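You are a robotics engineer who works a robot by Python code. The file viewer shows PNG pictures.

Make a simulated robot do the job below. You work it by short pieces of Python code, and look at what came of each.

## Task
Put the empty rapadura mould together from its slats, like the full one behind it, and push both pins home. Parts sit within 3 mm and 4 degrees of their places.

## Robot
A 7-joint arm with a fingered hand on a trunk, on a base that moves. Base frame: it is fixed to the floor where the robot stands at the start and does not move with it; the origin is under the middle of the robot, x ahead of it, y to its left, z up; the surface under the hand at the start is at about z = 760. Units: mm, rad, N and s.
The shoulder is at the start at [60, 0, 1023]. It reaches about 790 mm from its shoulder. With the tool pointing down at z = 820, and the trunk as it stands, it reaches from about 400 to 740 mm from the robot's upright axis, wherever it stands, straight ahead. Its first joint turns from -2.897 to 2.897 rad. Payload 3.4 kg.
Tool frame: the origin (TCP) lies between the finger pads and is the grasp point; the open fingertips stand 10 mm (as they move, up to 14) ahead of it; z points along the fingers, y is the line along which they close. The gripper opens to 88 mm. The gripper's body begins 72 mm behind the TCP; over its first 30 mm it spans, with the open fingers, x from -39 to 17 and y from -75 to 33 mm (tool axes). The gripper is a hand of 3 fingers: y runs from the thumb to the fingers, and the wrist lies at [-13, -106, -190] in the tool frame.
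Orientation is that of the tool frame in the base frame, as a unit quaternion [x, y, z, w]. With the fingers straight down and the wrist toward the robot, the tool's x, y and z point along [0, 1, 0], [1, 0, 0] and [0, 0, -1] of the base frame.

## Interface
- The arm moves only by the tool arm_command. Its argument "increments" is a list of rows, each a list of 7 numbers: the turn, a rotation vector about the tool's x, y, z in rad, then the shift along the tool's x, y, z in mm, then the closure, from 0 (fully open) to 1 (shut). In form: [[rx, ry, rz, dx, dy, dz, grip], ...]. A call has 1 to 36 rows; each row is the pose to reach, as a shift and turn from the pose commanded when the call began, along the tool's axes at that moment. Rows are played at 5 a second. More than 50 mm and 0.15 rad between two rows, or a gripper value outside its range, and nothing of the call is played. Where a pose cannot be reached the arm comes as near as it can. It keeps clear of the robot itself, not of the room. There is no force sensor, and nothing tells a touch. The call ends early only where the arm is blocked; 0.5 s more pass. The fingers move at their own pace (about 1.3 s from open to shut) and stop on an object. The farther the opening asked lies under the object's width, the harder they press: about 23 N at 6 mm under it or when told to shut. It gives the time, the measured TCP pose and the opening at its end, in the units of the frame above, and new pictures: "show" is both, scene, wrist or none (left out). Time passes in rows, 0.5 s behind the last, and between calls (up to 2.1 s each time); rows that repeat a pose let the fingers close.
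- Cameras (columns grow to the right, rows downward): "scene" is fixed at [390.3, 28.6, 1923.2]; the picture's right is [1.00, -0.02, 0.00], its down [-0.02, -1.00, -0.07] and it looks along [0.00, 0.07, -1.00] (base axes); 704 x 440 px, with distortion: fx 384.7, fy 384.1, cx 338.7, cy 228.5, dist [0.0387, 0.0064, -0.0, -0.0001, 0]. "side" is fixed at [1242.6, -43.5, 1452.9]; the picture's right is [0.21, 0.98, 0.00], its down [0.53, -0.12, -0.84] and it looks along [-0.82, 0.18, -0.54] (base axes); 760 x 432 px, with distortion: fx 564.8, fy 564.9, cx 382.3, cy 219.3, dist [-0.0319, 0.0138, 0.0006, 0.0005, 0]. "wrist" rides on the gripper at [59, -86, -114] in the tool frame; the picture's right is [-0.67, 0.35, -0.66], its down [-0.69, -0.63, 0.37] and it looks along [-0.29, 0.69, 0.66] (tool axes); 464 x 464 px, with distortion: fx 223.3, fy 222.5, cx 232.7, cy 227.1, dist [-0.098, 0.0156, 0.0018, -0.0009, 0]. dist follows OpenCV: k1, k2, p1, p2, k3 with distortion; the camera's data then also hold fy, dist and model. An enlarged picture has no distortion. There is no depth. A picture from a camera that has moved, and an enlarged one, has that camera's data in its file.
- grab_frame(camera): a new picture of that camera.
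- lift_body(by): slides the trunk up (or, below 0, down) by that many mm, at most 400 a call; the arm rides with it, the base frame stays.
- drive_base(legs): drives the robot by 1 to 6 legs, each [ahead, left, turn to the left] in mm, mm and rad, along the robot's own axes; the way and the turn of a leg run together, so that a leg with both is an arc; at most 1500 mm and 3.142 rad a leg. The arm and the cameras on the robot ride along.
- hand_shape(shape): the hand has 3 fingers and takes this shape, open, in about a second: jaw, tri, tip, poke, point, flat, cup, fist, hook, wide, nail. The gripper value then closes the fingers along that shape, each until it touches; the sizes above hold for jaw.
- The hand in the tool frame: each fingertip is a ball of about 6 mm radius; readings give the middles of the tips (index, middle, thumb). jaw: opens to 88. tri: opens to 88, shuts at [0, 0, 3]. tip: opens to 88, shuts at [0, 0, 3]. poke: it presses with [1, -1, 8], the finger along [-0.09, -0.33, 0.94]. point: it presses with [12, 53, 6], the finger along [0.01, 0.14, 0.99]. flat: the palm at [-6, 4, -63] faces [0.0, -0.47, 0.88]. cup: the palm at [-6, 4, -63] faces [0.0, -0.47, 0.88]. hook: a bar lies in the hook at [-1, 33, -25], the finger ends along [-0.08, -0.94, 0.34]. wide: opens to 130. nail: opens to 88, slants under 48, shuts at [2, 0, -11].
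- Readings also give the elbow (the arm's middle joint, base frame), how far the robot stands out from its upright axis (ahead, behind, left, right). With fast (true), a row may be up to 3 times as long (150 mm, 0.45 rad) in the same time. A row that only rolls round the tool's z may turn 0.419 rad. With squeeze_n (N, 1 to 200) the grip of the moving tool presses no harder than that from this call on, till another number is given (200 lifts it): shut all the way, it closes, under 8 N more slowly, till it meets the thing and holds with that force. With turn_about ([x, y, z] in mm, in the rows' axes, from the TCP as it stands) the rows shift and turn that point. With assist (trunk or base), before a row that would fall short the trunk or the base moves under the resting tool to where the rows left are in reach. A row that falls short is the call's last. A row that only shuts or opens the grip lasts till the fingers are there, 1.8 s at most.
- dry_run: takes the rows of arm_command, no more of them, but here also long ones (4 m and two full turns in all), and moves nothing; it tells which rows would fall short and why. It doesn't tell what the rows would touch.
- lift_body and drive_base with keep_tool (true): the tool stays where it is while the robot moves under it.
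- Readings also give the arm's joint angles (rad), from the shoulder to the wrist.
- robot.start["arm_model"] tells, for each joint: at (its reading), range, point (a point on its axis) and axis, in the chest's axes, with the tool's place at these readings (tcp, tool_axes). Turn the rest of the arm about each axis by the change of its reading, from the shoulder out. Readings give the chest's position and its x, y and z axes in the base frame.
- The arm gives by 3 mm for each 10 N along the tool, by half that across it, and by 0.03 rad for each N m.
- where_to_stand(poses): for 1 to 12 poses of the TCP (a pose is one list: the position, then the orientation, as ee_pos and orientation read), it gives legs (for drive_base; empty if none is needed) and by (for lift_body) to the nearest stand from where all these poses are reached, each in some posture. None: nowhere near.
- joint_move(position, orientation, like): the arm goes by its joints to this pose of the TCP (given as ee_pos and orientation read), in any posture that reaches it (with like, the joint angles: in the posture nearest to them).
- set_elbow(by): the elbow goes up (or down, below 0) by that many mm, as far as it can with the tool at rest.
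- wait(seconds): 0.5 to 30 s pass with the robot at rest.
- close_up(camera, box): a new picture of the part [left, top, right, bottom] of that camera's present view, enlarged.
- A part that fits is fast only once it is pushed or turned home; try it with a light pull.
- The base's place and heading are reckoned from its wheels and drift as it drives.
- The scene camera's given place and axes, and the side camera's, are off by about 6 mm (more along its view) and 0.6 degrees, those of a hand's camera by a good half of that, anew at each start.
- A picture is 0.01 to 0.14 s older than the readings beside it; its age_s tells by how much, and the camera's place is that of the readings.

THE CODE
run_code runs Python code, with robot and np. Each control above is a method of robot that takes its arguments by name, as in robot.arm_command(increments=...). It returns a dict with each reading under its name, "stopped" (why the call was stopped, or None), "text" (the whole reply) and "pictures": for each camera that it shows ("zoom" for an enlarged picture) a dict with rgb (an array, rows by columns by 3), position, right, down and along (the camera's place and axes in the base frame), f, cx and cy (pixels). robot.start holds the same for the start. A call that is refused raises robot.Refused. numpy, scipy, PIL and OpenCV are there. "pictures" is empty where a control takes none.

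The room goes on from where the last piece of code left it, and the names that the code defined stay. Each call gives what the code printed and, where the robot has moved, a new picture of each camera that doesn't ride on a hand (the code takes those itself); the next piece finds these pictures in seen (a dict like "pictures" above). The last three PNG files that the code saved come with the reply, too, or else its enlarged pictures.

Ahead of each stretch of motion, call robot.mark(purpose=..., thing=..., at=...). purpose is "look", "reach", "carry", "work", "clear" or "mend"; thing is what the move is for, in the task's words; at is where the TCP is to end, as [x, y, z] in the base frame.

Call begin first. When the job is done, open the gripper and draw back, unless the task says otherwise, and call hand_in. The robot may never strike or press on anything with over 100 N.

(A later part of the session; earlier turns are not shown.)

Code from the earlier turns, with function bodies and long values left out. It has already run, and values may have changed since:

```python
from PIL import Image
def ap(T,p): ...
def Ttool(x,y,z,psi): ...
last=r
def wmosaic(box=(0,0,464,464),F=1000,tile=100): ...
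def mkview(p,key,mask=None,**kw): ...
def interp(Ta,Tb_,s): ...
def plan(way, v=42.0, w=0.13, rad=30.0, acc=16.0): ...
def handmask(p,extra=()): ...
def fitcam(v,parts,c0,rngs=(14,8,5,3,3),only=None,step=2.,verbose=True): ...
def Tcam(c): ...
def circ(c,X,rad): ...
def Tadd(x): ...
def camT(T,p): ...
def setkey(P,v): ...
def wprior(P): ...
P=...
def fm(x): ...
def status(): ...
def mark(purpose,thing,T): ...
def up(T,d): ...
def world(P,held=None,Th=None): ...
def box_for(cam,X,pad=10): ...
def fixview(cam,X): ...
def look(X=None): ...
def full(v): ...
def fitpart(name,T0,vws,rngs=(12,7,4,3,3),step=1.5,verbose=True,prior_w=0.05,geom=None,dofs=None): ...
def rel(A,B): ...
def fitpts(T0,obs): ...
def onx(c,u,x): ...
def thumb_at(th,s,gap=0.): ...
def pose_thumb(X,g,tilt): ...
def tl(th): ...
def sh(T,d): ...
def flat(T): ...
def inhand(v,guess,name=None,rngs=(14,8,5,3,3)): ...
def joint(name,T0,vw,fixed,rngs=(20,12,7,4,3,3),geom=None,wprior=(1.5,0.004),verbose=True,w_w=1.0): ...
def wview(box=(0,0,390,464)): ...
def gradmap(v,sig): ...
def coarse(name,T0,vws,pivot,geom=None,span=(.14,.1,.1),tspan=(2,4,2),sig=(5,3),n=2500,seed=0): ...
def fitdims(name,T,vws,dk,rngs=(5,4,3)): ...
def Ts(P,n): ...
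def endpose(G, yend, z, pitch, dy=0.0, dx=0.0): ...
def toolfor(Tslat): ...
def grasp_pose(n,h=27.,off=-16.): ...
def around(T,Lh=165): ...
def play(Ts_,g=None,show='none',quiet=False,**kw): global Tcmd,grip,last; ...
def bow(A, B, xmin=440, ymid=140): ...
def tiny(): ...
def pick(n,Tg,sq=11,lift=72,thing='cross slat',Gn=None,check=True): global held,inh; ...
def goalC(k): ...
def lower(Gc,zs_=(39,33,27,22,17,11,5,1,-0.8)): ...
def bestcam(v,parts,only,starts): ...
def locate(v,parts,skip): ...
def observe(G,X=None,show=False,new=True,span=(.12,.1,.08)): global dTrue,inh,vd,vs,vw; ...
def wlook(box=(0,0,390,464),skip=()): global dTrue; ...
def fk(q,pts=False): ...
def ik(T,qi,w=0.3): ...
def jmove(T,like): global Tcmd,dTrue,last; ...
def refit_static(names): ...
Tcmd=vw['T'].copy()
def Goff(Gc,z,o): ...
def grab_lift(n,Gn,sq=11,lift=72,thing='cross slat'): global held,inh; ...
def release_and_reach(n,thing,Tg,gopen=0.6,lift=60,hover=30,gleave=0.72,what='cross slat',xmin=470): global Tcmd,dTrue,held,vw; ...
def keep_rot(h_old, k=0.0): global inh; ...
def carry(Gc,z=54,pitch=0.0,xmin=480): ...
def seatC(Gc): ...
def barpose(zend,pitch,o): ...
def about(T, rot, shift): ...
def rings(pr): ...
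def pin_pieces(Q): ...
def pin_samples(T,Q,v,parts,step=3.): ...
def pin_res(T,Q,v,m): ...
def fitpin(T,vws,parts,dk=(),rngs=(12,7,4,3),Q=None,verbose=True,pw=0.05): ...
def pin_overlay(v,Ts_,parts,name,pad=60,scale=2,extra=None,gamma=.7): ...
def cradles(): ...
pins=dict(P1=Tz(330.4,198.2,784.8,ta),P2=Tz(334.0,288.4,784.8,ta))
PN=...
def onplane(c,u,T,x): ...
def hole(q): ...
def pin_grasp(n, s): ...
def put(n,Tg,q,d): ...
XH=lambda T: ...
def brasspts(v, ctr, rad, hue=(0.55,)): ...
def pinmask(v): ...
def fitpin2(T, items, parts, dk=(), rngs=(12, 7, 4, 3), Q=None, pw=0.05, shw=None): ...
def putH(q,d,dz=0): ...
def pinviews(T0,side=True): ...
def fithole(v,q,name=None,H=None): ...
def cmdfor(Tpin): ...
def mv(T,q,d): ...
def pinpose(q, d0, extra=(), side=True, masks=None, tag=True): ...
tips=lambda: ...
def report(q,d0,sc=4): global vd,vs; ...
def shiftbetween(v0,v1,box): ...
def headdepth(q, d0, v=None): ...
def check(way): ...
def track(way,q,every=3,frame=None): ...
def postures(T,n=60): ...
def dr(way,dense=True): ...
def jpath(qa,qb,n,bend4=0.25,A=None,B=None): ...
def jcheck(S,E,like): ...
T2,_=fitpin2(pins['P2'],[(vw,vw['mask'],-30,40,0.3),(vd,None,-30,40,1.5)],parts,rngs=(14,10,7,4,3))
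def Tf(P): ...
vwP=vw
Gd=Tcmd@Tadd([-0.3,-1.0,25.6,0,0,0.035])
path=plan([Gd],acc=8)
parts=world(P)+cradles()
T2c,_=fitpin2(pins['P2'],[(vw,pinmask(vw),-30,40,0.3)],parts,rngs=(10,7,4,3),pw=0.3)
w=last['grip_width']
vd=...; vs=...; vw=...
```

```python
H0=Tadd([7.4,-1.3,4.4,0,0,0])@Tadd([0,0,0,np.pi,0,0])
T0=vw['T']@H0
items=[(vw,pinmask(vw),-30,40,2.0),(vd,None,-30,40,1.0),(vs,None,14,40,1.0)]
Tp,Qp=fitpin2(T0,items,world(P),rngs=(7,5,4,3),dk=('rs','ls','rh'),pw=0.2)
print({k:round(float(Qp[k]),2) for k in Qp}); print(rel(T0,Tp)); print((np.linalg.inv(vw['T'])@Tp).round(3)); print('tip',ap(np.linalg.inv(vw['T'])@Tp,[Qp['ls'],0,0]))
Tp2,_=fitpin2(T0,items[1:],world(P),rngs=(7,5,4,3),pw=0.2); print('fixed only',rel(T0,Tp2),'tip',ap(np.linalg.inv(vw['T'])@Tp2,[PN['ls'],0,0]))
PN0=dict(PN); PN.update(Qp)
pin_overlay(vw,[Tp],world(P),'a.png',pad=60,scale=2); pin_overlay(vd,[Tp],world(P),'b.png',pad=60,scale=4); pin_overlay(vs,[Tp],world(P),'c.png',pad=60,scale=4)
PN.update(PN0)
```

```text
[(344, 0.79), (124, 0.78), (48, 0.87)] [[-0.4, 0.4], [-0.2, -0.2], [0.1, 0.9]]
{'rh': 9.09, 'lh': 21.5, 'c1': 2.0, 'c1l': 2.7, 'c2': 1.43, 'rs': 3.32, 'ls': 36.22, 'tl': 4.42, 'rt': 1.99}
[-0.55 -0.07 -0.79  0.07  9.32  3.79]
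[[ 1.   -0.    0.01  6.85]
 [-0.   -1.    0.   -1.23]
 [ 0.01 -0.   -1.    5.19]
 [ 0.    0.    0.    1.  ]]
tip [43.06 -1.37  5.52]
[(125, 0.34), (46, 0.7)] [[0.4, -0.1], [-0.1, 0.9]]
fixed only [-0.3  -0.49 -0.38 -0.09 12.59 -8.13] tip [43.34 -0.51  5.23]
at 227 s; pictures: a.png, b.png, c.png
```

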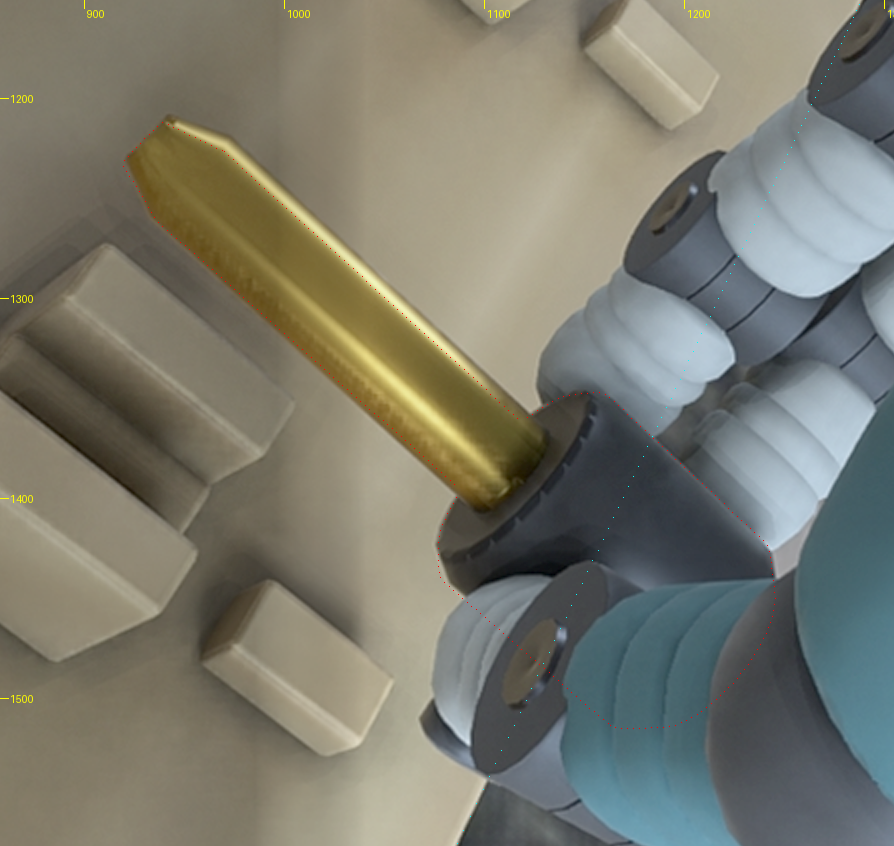

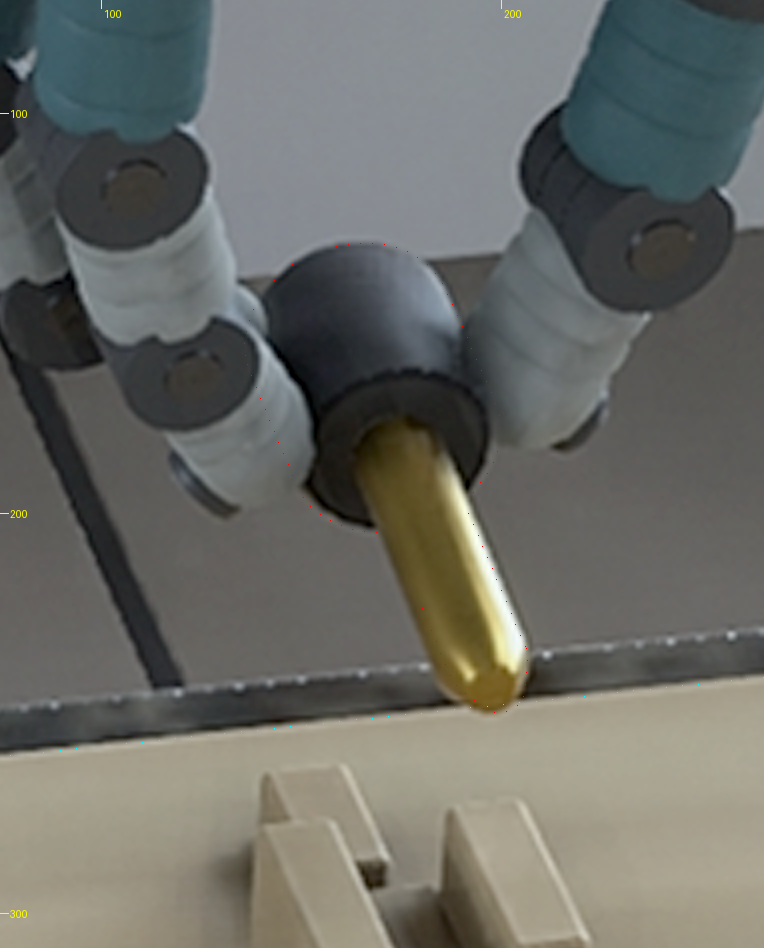

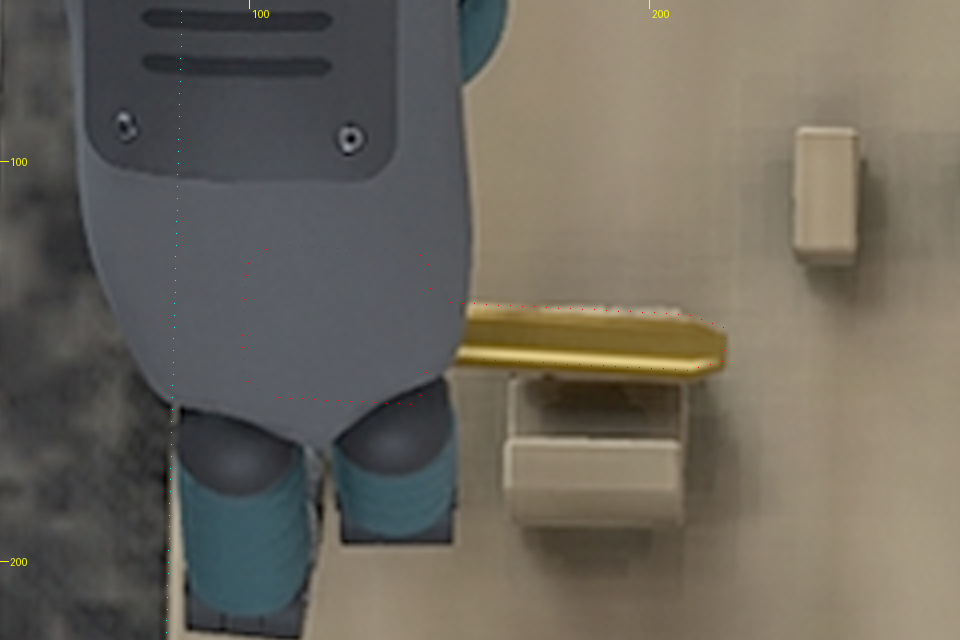

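```python
Hp=Tadd([7.0,-0.9,4.9,0,0,0])@Tadd([0,0,0,np.pi,0,0])@Tadd([0,0,0,0,0.008,-0.004])
print(ap(Hp,[36.2,0,0]))
Gh=putH(-1,41.5,35)
qn=np.array(last['joint angles'])
for via in ([up(interp(Tcmd,Gh,0.25),22),up(interp(Tcmd,Gh,0.85),20)],[Ttool(365,150,855,-1.56),Ttool(385,-240,858,-1.46)],[Ttool(420,100,858,-1.55),Ttool(390,-250,858,-1.46)]):
    way=via+[Gh]
    path=plan(way)
    rows=path+[putH(-1,41),putH(-1,20),putH(-1,3),putH(-1,30),putH(-1,17),putH(-1,3),putH(-1,3,60)]
    print(len(path),dr(rows))
o=track([Ttool(365,150,855,-1.56),Ttool(385,-240,858,-1.46),Gh,putH(-1,41),putH(-1,3)],qn)
```

```text
[43.2  -0.76  5.19]
17 every row is in reach
17 every row is in reach
18 every row is in reach
0 [330. 275. 828.] [-0.    0.57  0.8   2.07  2.34 -1.38 -0.22] 0.0
3 [359. 171. 850.] [ 0.29  0.33  0.75  2.23  2.27 -1.2  -0.55] 0.0
6 [370.  51. 856.] [ 0.55  0.21  0.6   2.31  2.14 -0.96 -0.84] 0.0
9 [376. -69. 857.] [ 0.76  0.26  0.42  2.21  1.98 -0.76 -1.1 ] 0.0
12 [ 382. -189.  858.] [ 0.95  0.44  0.33  1.93  1.96 -0.63 -1.41] 0.0
15 [ 381. -309.  845.] [ 1.12  0.73  0.34  1.52  2.05 -0.59 -1.78] 0.0
18 [ 417. -328.  805.] [ 1.05  0.95  0.32  1.27  2.03 -0.62 -1.79] 0.0
at 227 s; pictures: scene, side
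```

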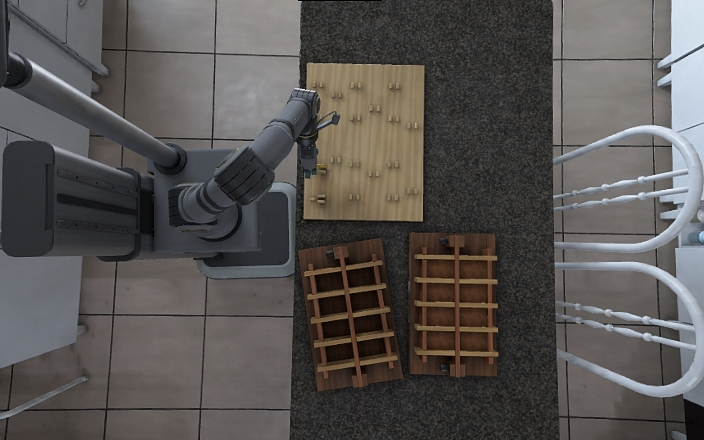

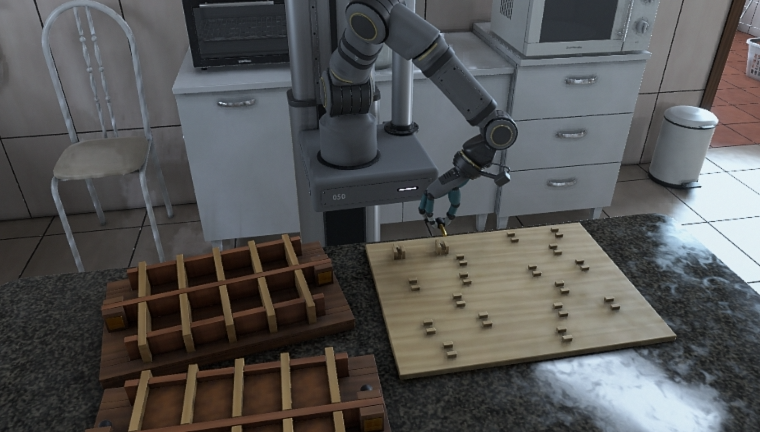

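```python
path=plan([Ttool(365,150,860,-1.56),Ttool(384,-265,860,-1.46),Gh])
play(path)
vw=wlook(); T0=vw['T']@Hp; vs,vd=pinviews(T0)
items=[(vw,pinmask(vw),-30,40,2.0),(vd,None,-30,40,1.0),(vs,None,14,40,1.0)]
Tp,_=fitpin2(T0,items,world(P),rngs=(5,4,3),pw=0.5)
Tp2,_=fitpin2(T0,items[1:],world(P),rngs=(5,4,3),pw=0.3)
for nm,T in (('pred',T0),('all',Tp),('fixed',Tp2)): print(nm,rel(hole(-1),T),'tip',ap(np.linalg.inv(hole(-1))@T,[PN['ls'],0,0]))
pin_overlay(vw,[T0],world(P),'a.png',pad=280,scale=1.3); pin_overlay(vd,[T0],world(P),'b.png',pad=100,scale=3); pin_overlay(vs,[T0],world(P),'c.png',pad=80,scale=3)
```

```text
t 232.1 pos [ 378.48 -332.69  839.94] err [-0.58  0.12  0.06] rot mrad [ 0.4 -3.1  1. ] w 12.3 tips [[5.8, 11.5, 4.2], [-10.1, 11.4, 2.8], [-1.3, -14.0, 1.6]] q [1.164, 0.81, 0.367, 1.412, 2.054, -0.597, -1.854]
true-cmd [ 2.56  4.76  0.11 -3.77  5.04 -1.22]
[(236, 0.84), (101, 0.57), (55, 1.04)] [[-0.2, -0.6], [-0.0, -0.3], [0.1, -2.8]]
[(108, 0.69), (55, 1.07)] [[-0.5, -0.1], [-0.1, -2.0]]
pred [-38.9   -4.76  34.94  -3.76  -5.05   1.19] tip [-2.65 -4.71 35.12]
all [-39.    -4.59  35.08  -3.77 -13.04   8.57] tip [-2.75 -4.28 35.55]
fixed [-38.87  -4.47  34.81  -3.8   17.15  -0.28] tip [-2.63 -4.48 34.19]
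at 232 s; pictures: scene, side, a.png, b.png, c.png
```

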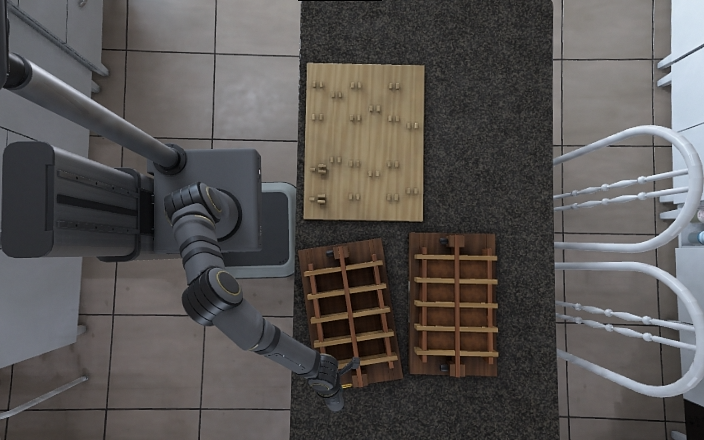

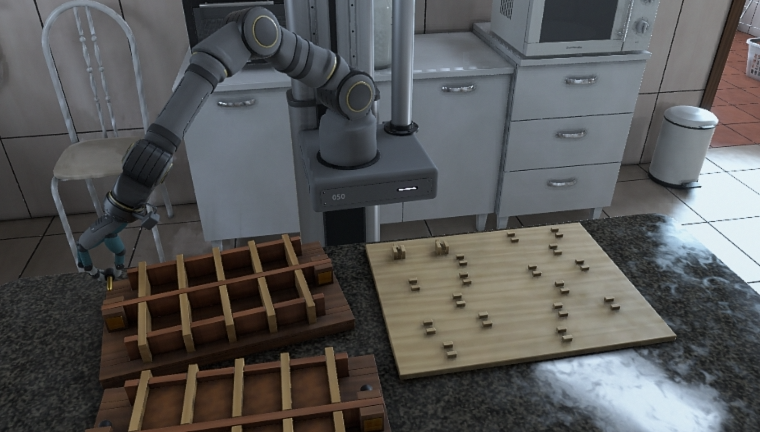

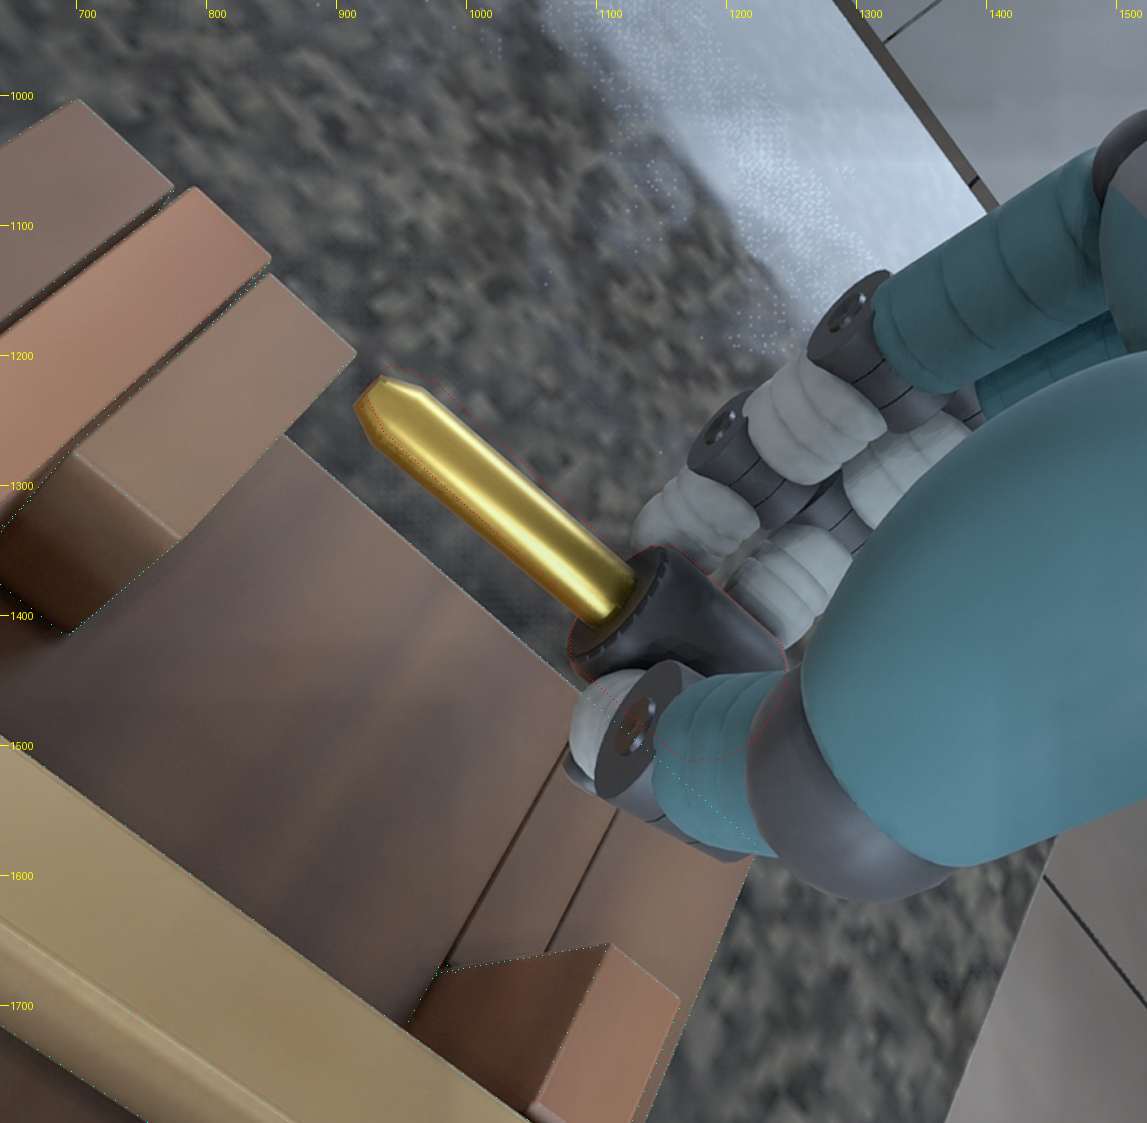

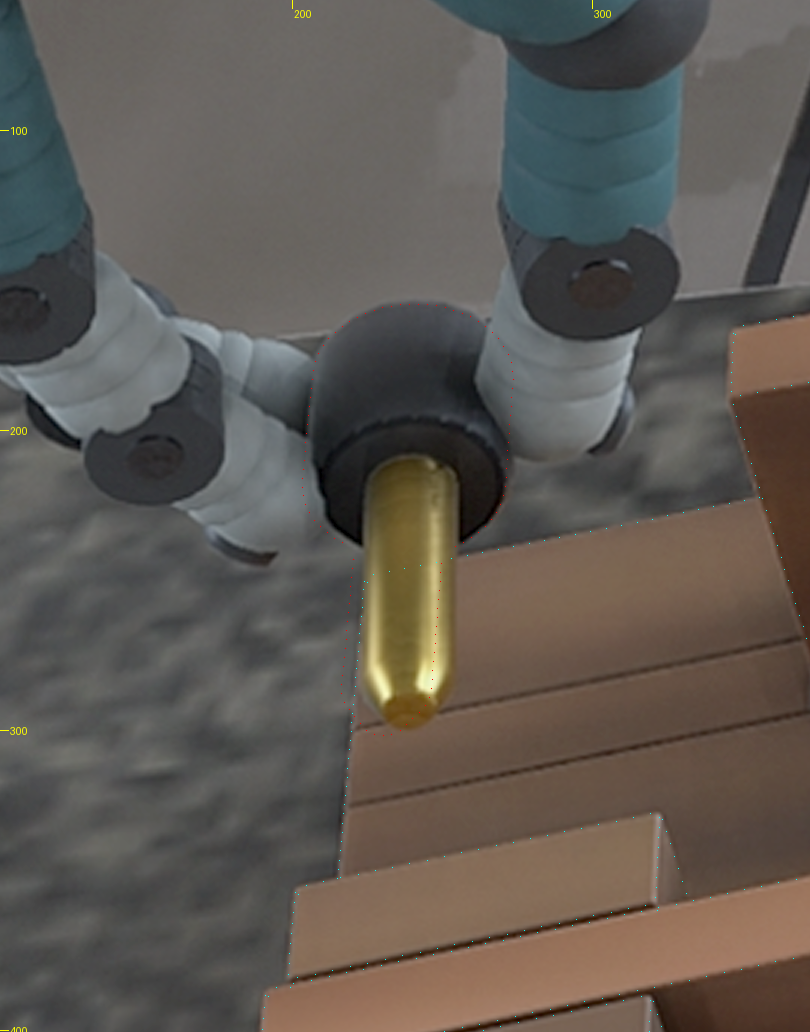

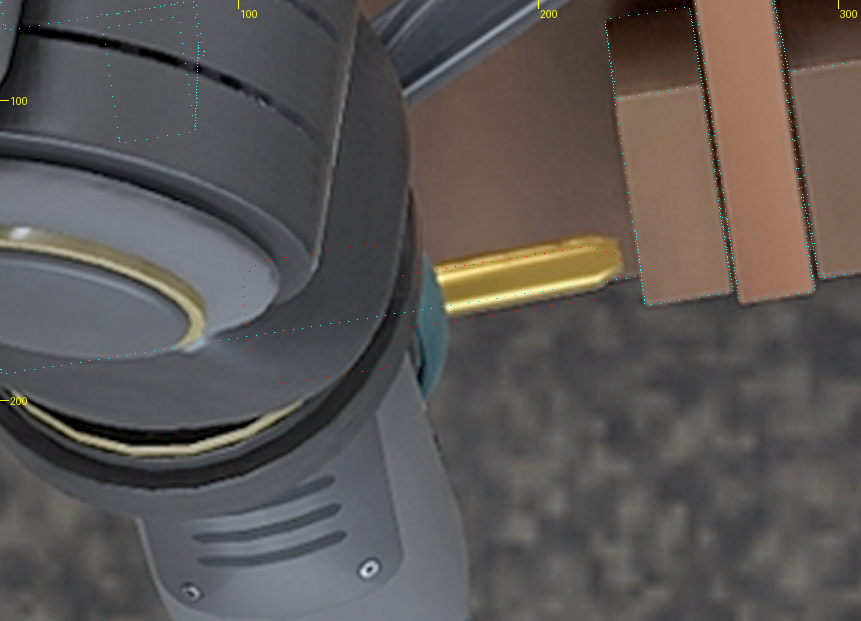

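```python
T1_=T0@Tadd([0,0.5,0,0,0,0.028])
items=[(vw,pinmask(vw),-30,40,1.0),(vd,None,-30,40,0.7),(vs,None,14,40,0.7)]
Tp,_=fitpin2(T1_,items,world(P),rngs=(3,2.5,2),pw=0.3)
Tp2,_=fitpin2(T1_,items[1:],world(P),rngs=(3,2.5,2),pw=0.3)
for nm,T in (('init',T1_),('all',Tp),('fixed',Tp2)): print(nm,rel(hole(-1),T),'tip',ap(np.linalg.inv(hole(-1))@T,[PN['ls'],0,0]))
print((np.linalg.inv(vw['T'])@Tp).round(3))
pin_overlay(vw,[Tp],world(P),'a.png',pad=40,scale=3); pin_overlay(vd,[Tp],world(P),'b.png',pad=40,scale=5); pin_overlay(vs,[Tp],world(P),'c.png',pad=40,scale=5)
```

```text
[(310, 0.67), (97, 0.49), (55, 1.14)] [[0.3, -0.3], [0.5, 0.1], [0.1, 0.2]]
[(91, 0.58), (55, 0.89)] [[-0.1, -0.1], [0.0, -0.2]]
init [-38.9   -4.26  34.94  -3.83  -5.    29.19] tip [-2.66 -3.2  35.12]
all [-38.83  -4.05  35.23  -3.97   0.09  47.72] tip [-2.62 -2.32 35.22]
fixed [-38.92  -4.19  35.12  -3.82  -5.88  29.48] tip [-2.69 -3.12 35.33]
[[ 1.   -0.04  0.01  7.08]
 [-0.04 -1.   -0.   -1.6 ]
 [ 0.01 -0.   -1.    4.61]
 [ 0.    0.    0.    1.  ]]
at 232 s; pictures: a.png, b.png, c.png
```

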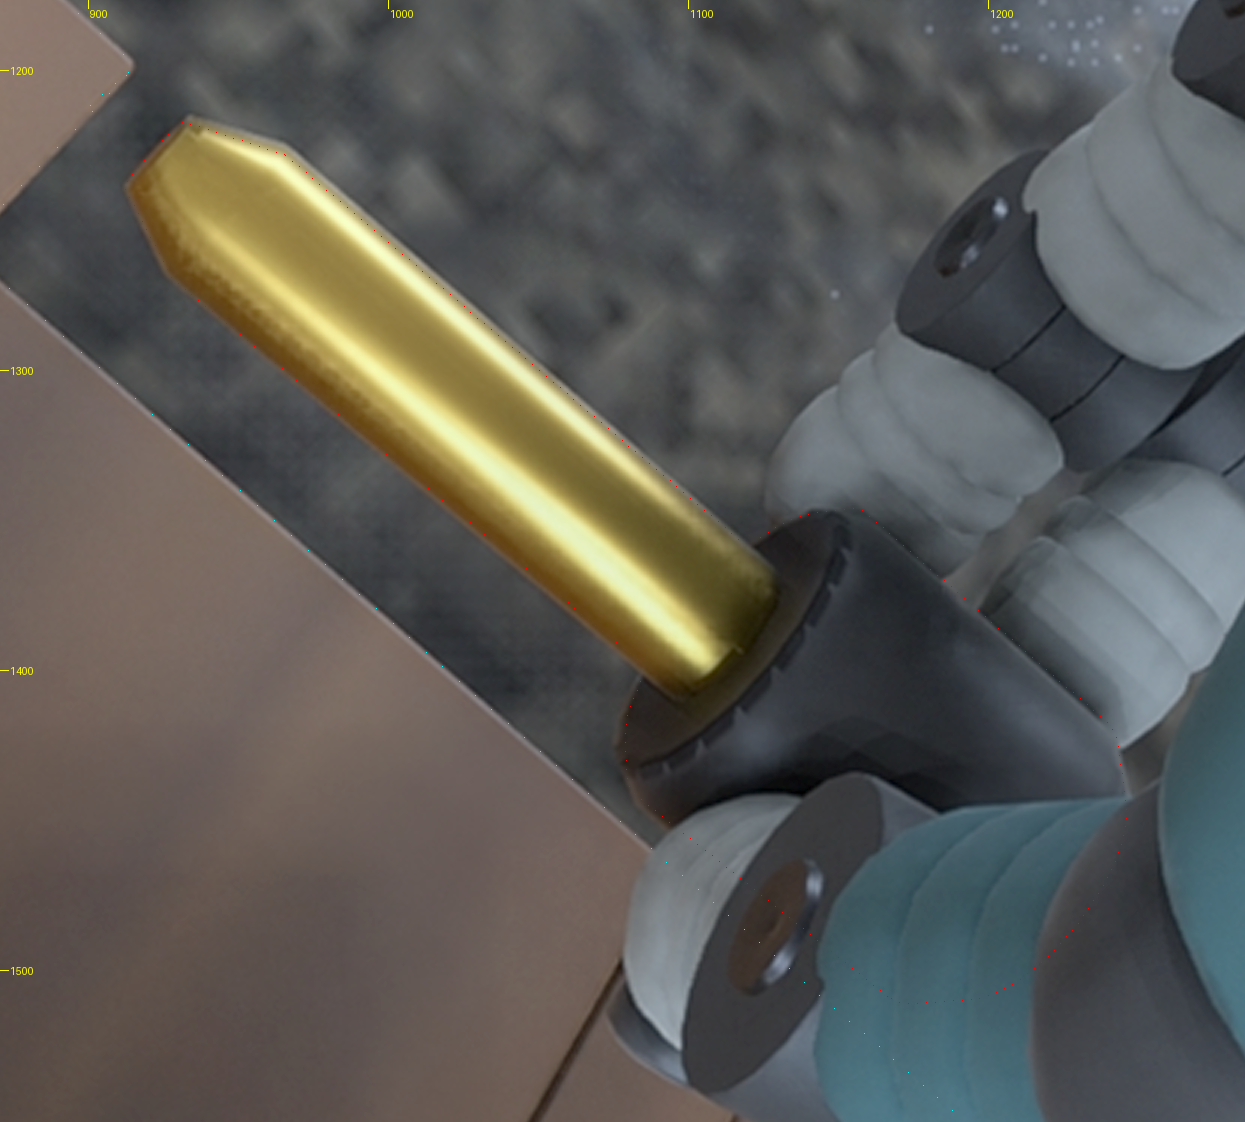

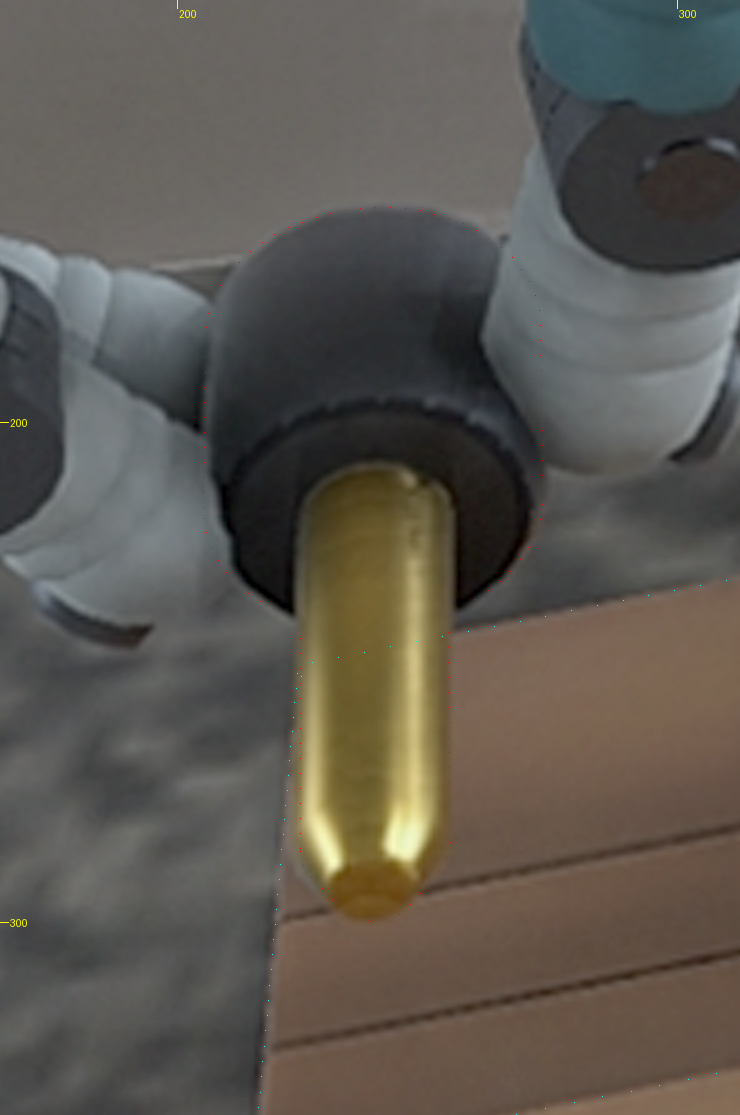

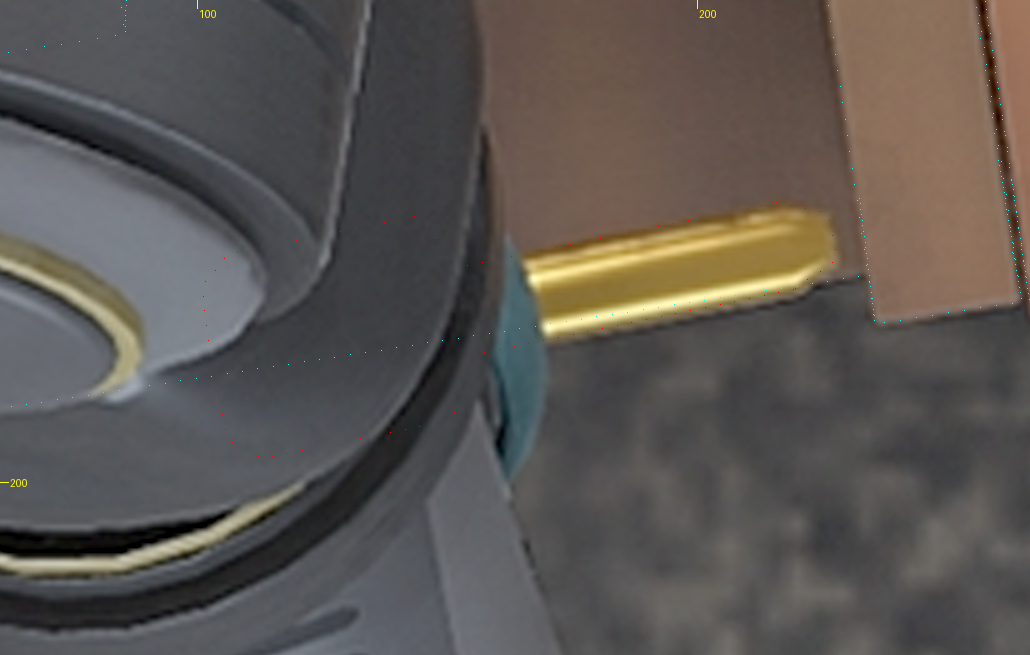

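```python
Hp=np.linalg.inv(vw['T'])@interp(Tp,Tp2,0.5)
G=cmdfor(hole(-1)@Tadd([-40.3,0,0,0,0,0]))
play(plan([up(G,26),G],acc=8,rad=6))
vw=wlook(); T0=vw['T']@Hp; vs,vd=pinviews(T0)
items=[(vw,pinmask(vw),-30,40,1.0),(vd,None,-30,40,0.7),(vs,None,14,40,0.7)]
Tp,_=fitpin2(T0,items,world(P),rngs=(3,2.5,2),pw=0.5)
Tp2,_=fitpin2(T0,items[1:],world(P),rngs=(3,2.5,2),pw=0.5)
for nm,T in (('pred',T0),('all',Tp),('fixed',Tp2)): print(nm,rel(hole(-1),T),'tip',ap(np.linalg.inv(hole(-1))@T,[PN['ls'],0,0]))
pin_overlay(vw,[T0],world(P),'a.png',pad=150,scale=2); pin_overlay(vd,[T0],world(P),'b.png',pad=70,scale=4); pin_overlay(vs,[T0],world(P),'c.png',pad=60,scale=4)
```

```text
t 233.3 pos [ 376.95 -329.36  805.14] err [-0.28 -0.84  0.4 ] rot mrad [-1.4  1.7 -0.4] w 12.3 tips [[5.8, 11.5, 4.2], [-10.1, 11.4, 2.8], [-1.3, -14.0, 1.6]] q [1.11, 0.866, 0.302, 1.422, 1.984, -0.569, -1.719]
true-cmd [ 2.99  4.01 -0.64 -3.69  0.4  -3.12]
[(345, 0.56), (62, 0.54), (50, 0.73)] [[-0.0, -0.9], [0.5, -0.6], [0.0, -0.5]]
[(66, 0.45), (51, 0.83)] [[-0.0, 0.0], [-0.0, -0.1]]
pred [-39.87   0.75   0.73   0.22   4.63   1.91] tip [-3.62  0.82  0.56]
all [-40.09   0.46  -0.3    0.12  36.1  -12.89] tip [-3.86 -0.01 -1.61]
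fixed [-39.86   0.98   0.57   0.22   4.43   1.98] tip [-3.61  1.05  0.41]
at 233 s; pictures: scene, side, a.png, b.png, c.png
```

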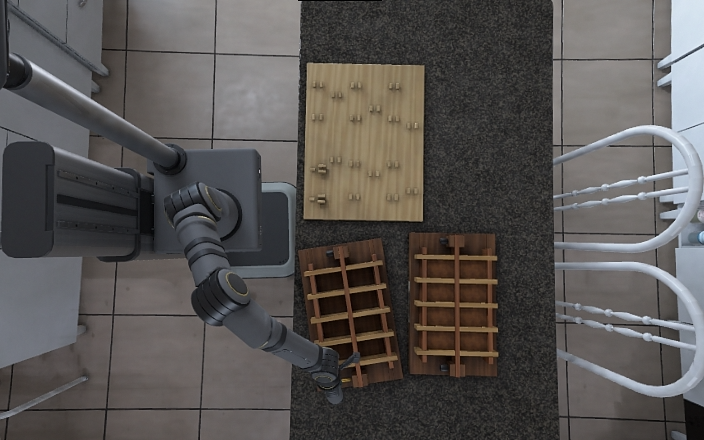

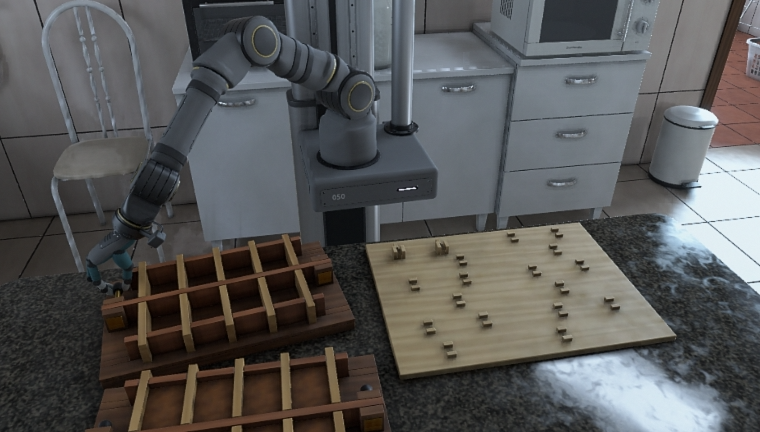

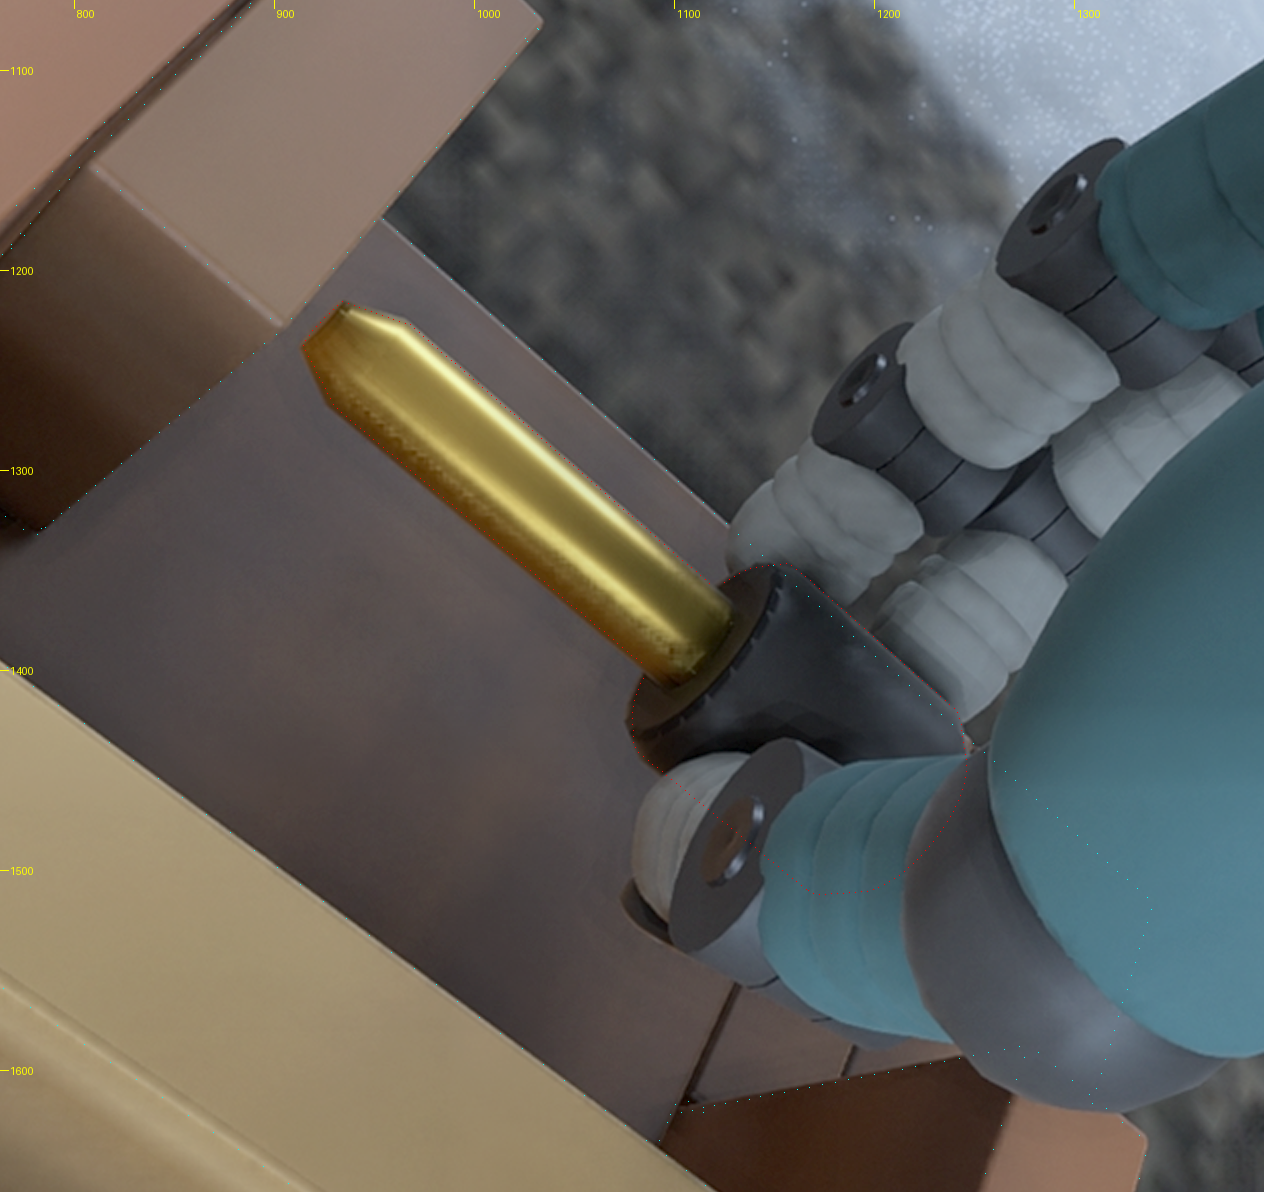

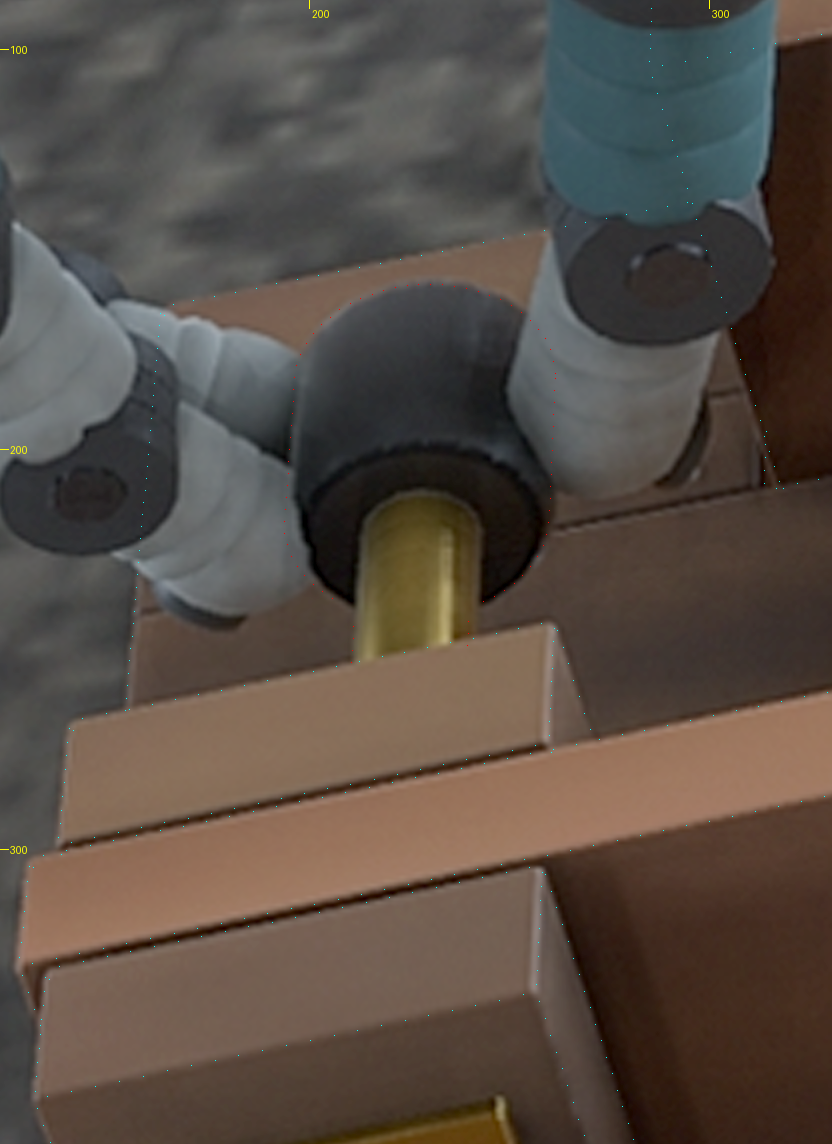

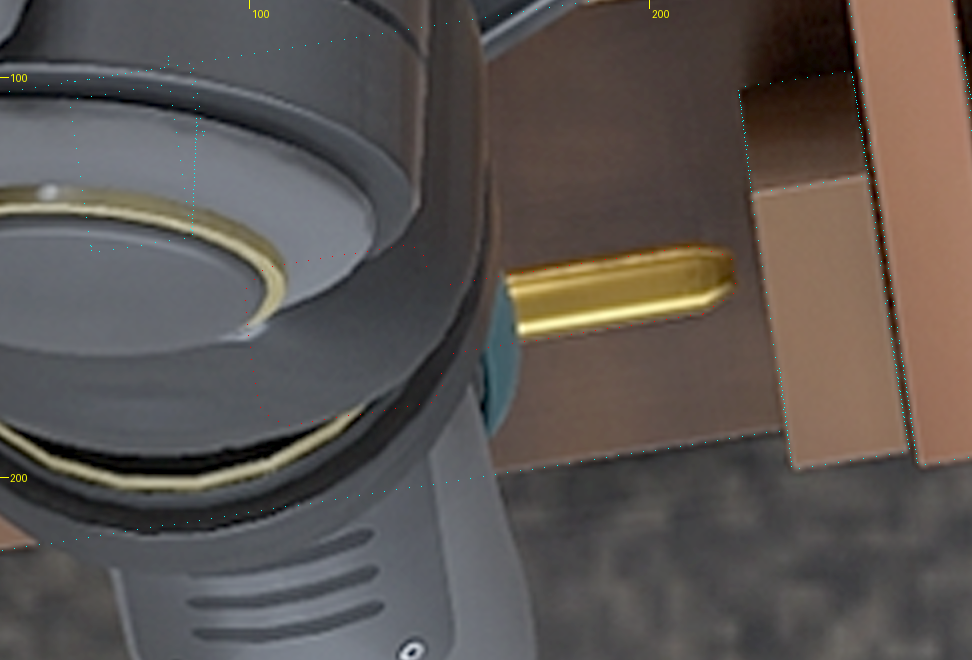

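```python
mark('work','second pin',putH(-1,0))
path=[cmdfor(hole(-1)@Tadd([-d,-0.1,0.1,0,0,0])) for d in (38.5,35.5,31.5,27,22.5,18.5)]
play(path)
vw=wlook(); T0=vw['T']@Hp; vs,vd=pinviews(T0)
Tp,_=fitpin2(T0,[(vw,pinmask(vw),-30,40,1.0),(vd,None,-30,40,0.7)],world(P),rngs=(10,5,3),pw=0.5)
print('pred',rel(hole(-1),T0),'change',rel(T0,Tp))
pin_overlay(vw,[T0],world(P),'d.png',pad=150,scale=2)
e=rel(Tcmd,vw['T'])
if abs(rel(T0,Tp)[0])<1 and e[0]>1.5:
    path=[cmdfor(hole(-1)@Tadd([-d,0,0,0,0,0])) for d in (16,12.5,9.5,7.0)]
    play(path)
    vw=wlook(); T0=vw['T']@Hp; vs,vd=pinviews(T0)
    Tp,_=fitpin2(T0,[(vw,pinmask(vw),-30,40,1.0),(vd,None,-30,40,0.7)],world(P),rngs=(10,5,3),pw=0.5)
    print('pred',rel(hole(-1),T0),'change',rel(T0,Tp))
pin_overlay(vw,[T0],world(P),'a.png',pad=150,scale=2); pin_overlay(vd,[T0],world(P),'b.png',pad=70,scale=4)
```

```text
t 234.8 pos [ 398.85 -327.21  804.42] err [ 0.33 -0.52  0.35] rot mrad [-1.4 -1.7  5.5] w 12.1 tips [[5.8, 11.5, 4.2], [-10.1, 11.4, 2.8], [0.5, -14.1, 2.2]] q [1.079, 0.911, 0.319, 1.349, 1.998, -0.607, -1.724]
true-cmd [ 3.22  3.81  0.04 -2.85  4.02 -3.51]
[(170, 0.72), (52, 0.67)] [[0.2, -0.1], [0.1, 0.2]]
pred [-18.24   0.1   -0.55   0.71  -3.64   0.39] change [  0.55  -0.61  -1.26   0.03  97.77 -61.08]
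t 236.0 pos [ 410.46 -326.63  803.51] err [ 0.75 -1.26 -1.15] rot mrad [1.4 2.9 3.9] w 12.1 tips [[5.8, 11.5, 4.2], [-10.1, 11.4, 2.8], [0.5, -14.1, 2.2]] q [1.058, 0.941, 0.332, 1.297, 2.009, -0.644, -1.742]
true-cmd [ 3.61  3.92  0.64 -0.86 -0.67 -4.42]
[(75, 0.58), (38, 0.74)] [[-0.3, 0.1], [-0.2, -0.2]]
pred [-6.64 -0.11 -0.62  2.14  4.62  0.93] change [  0.25  -0.07  -0.27   0.23  52.86 -31.91]
at 236 s; pictures: scene, side, d.png, a.png, b.png
```

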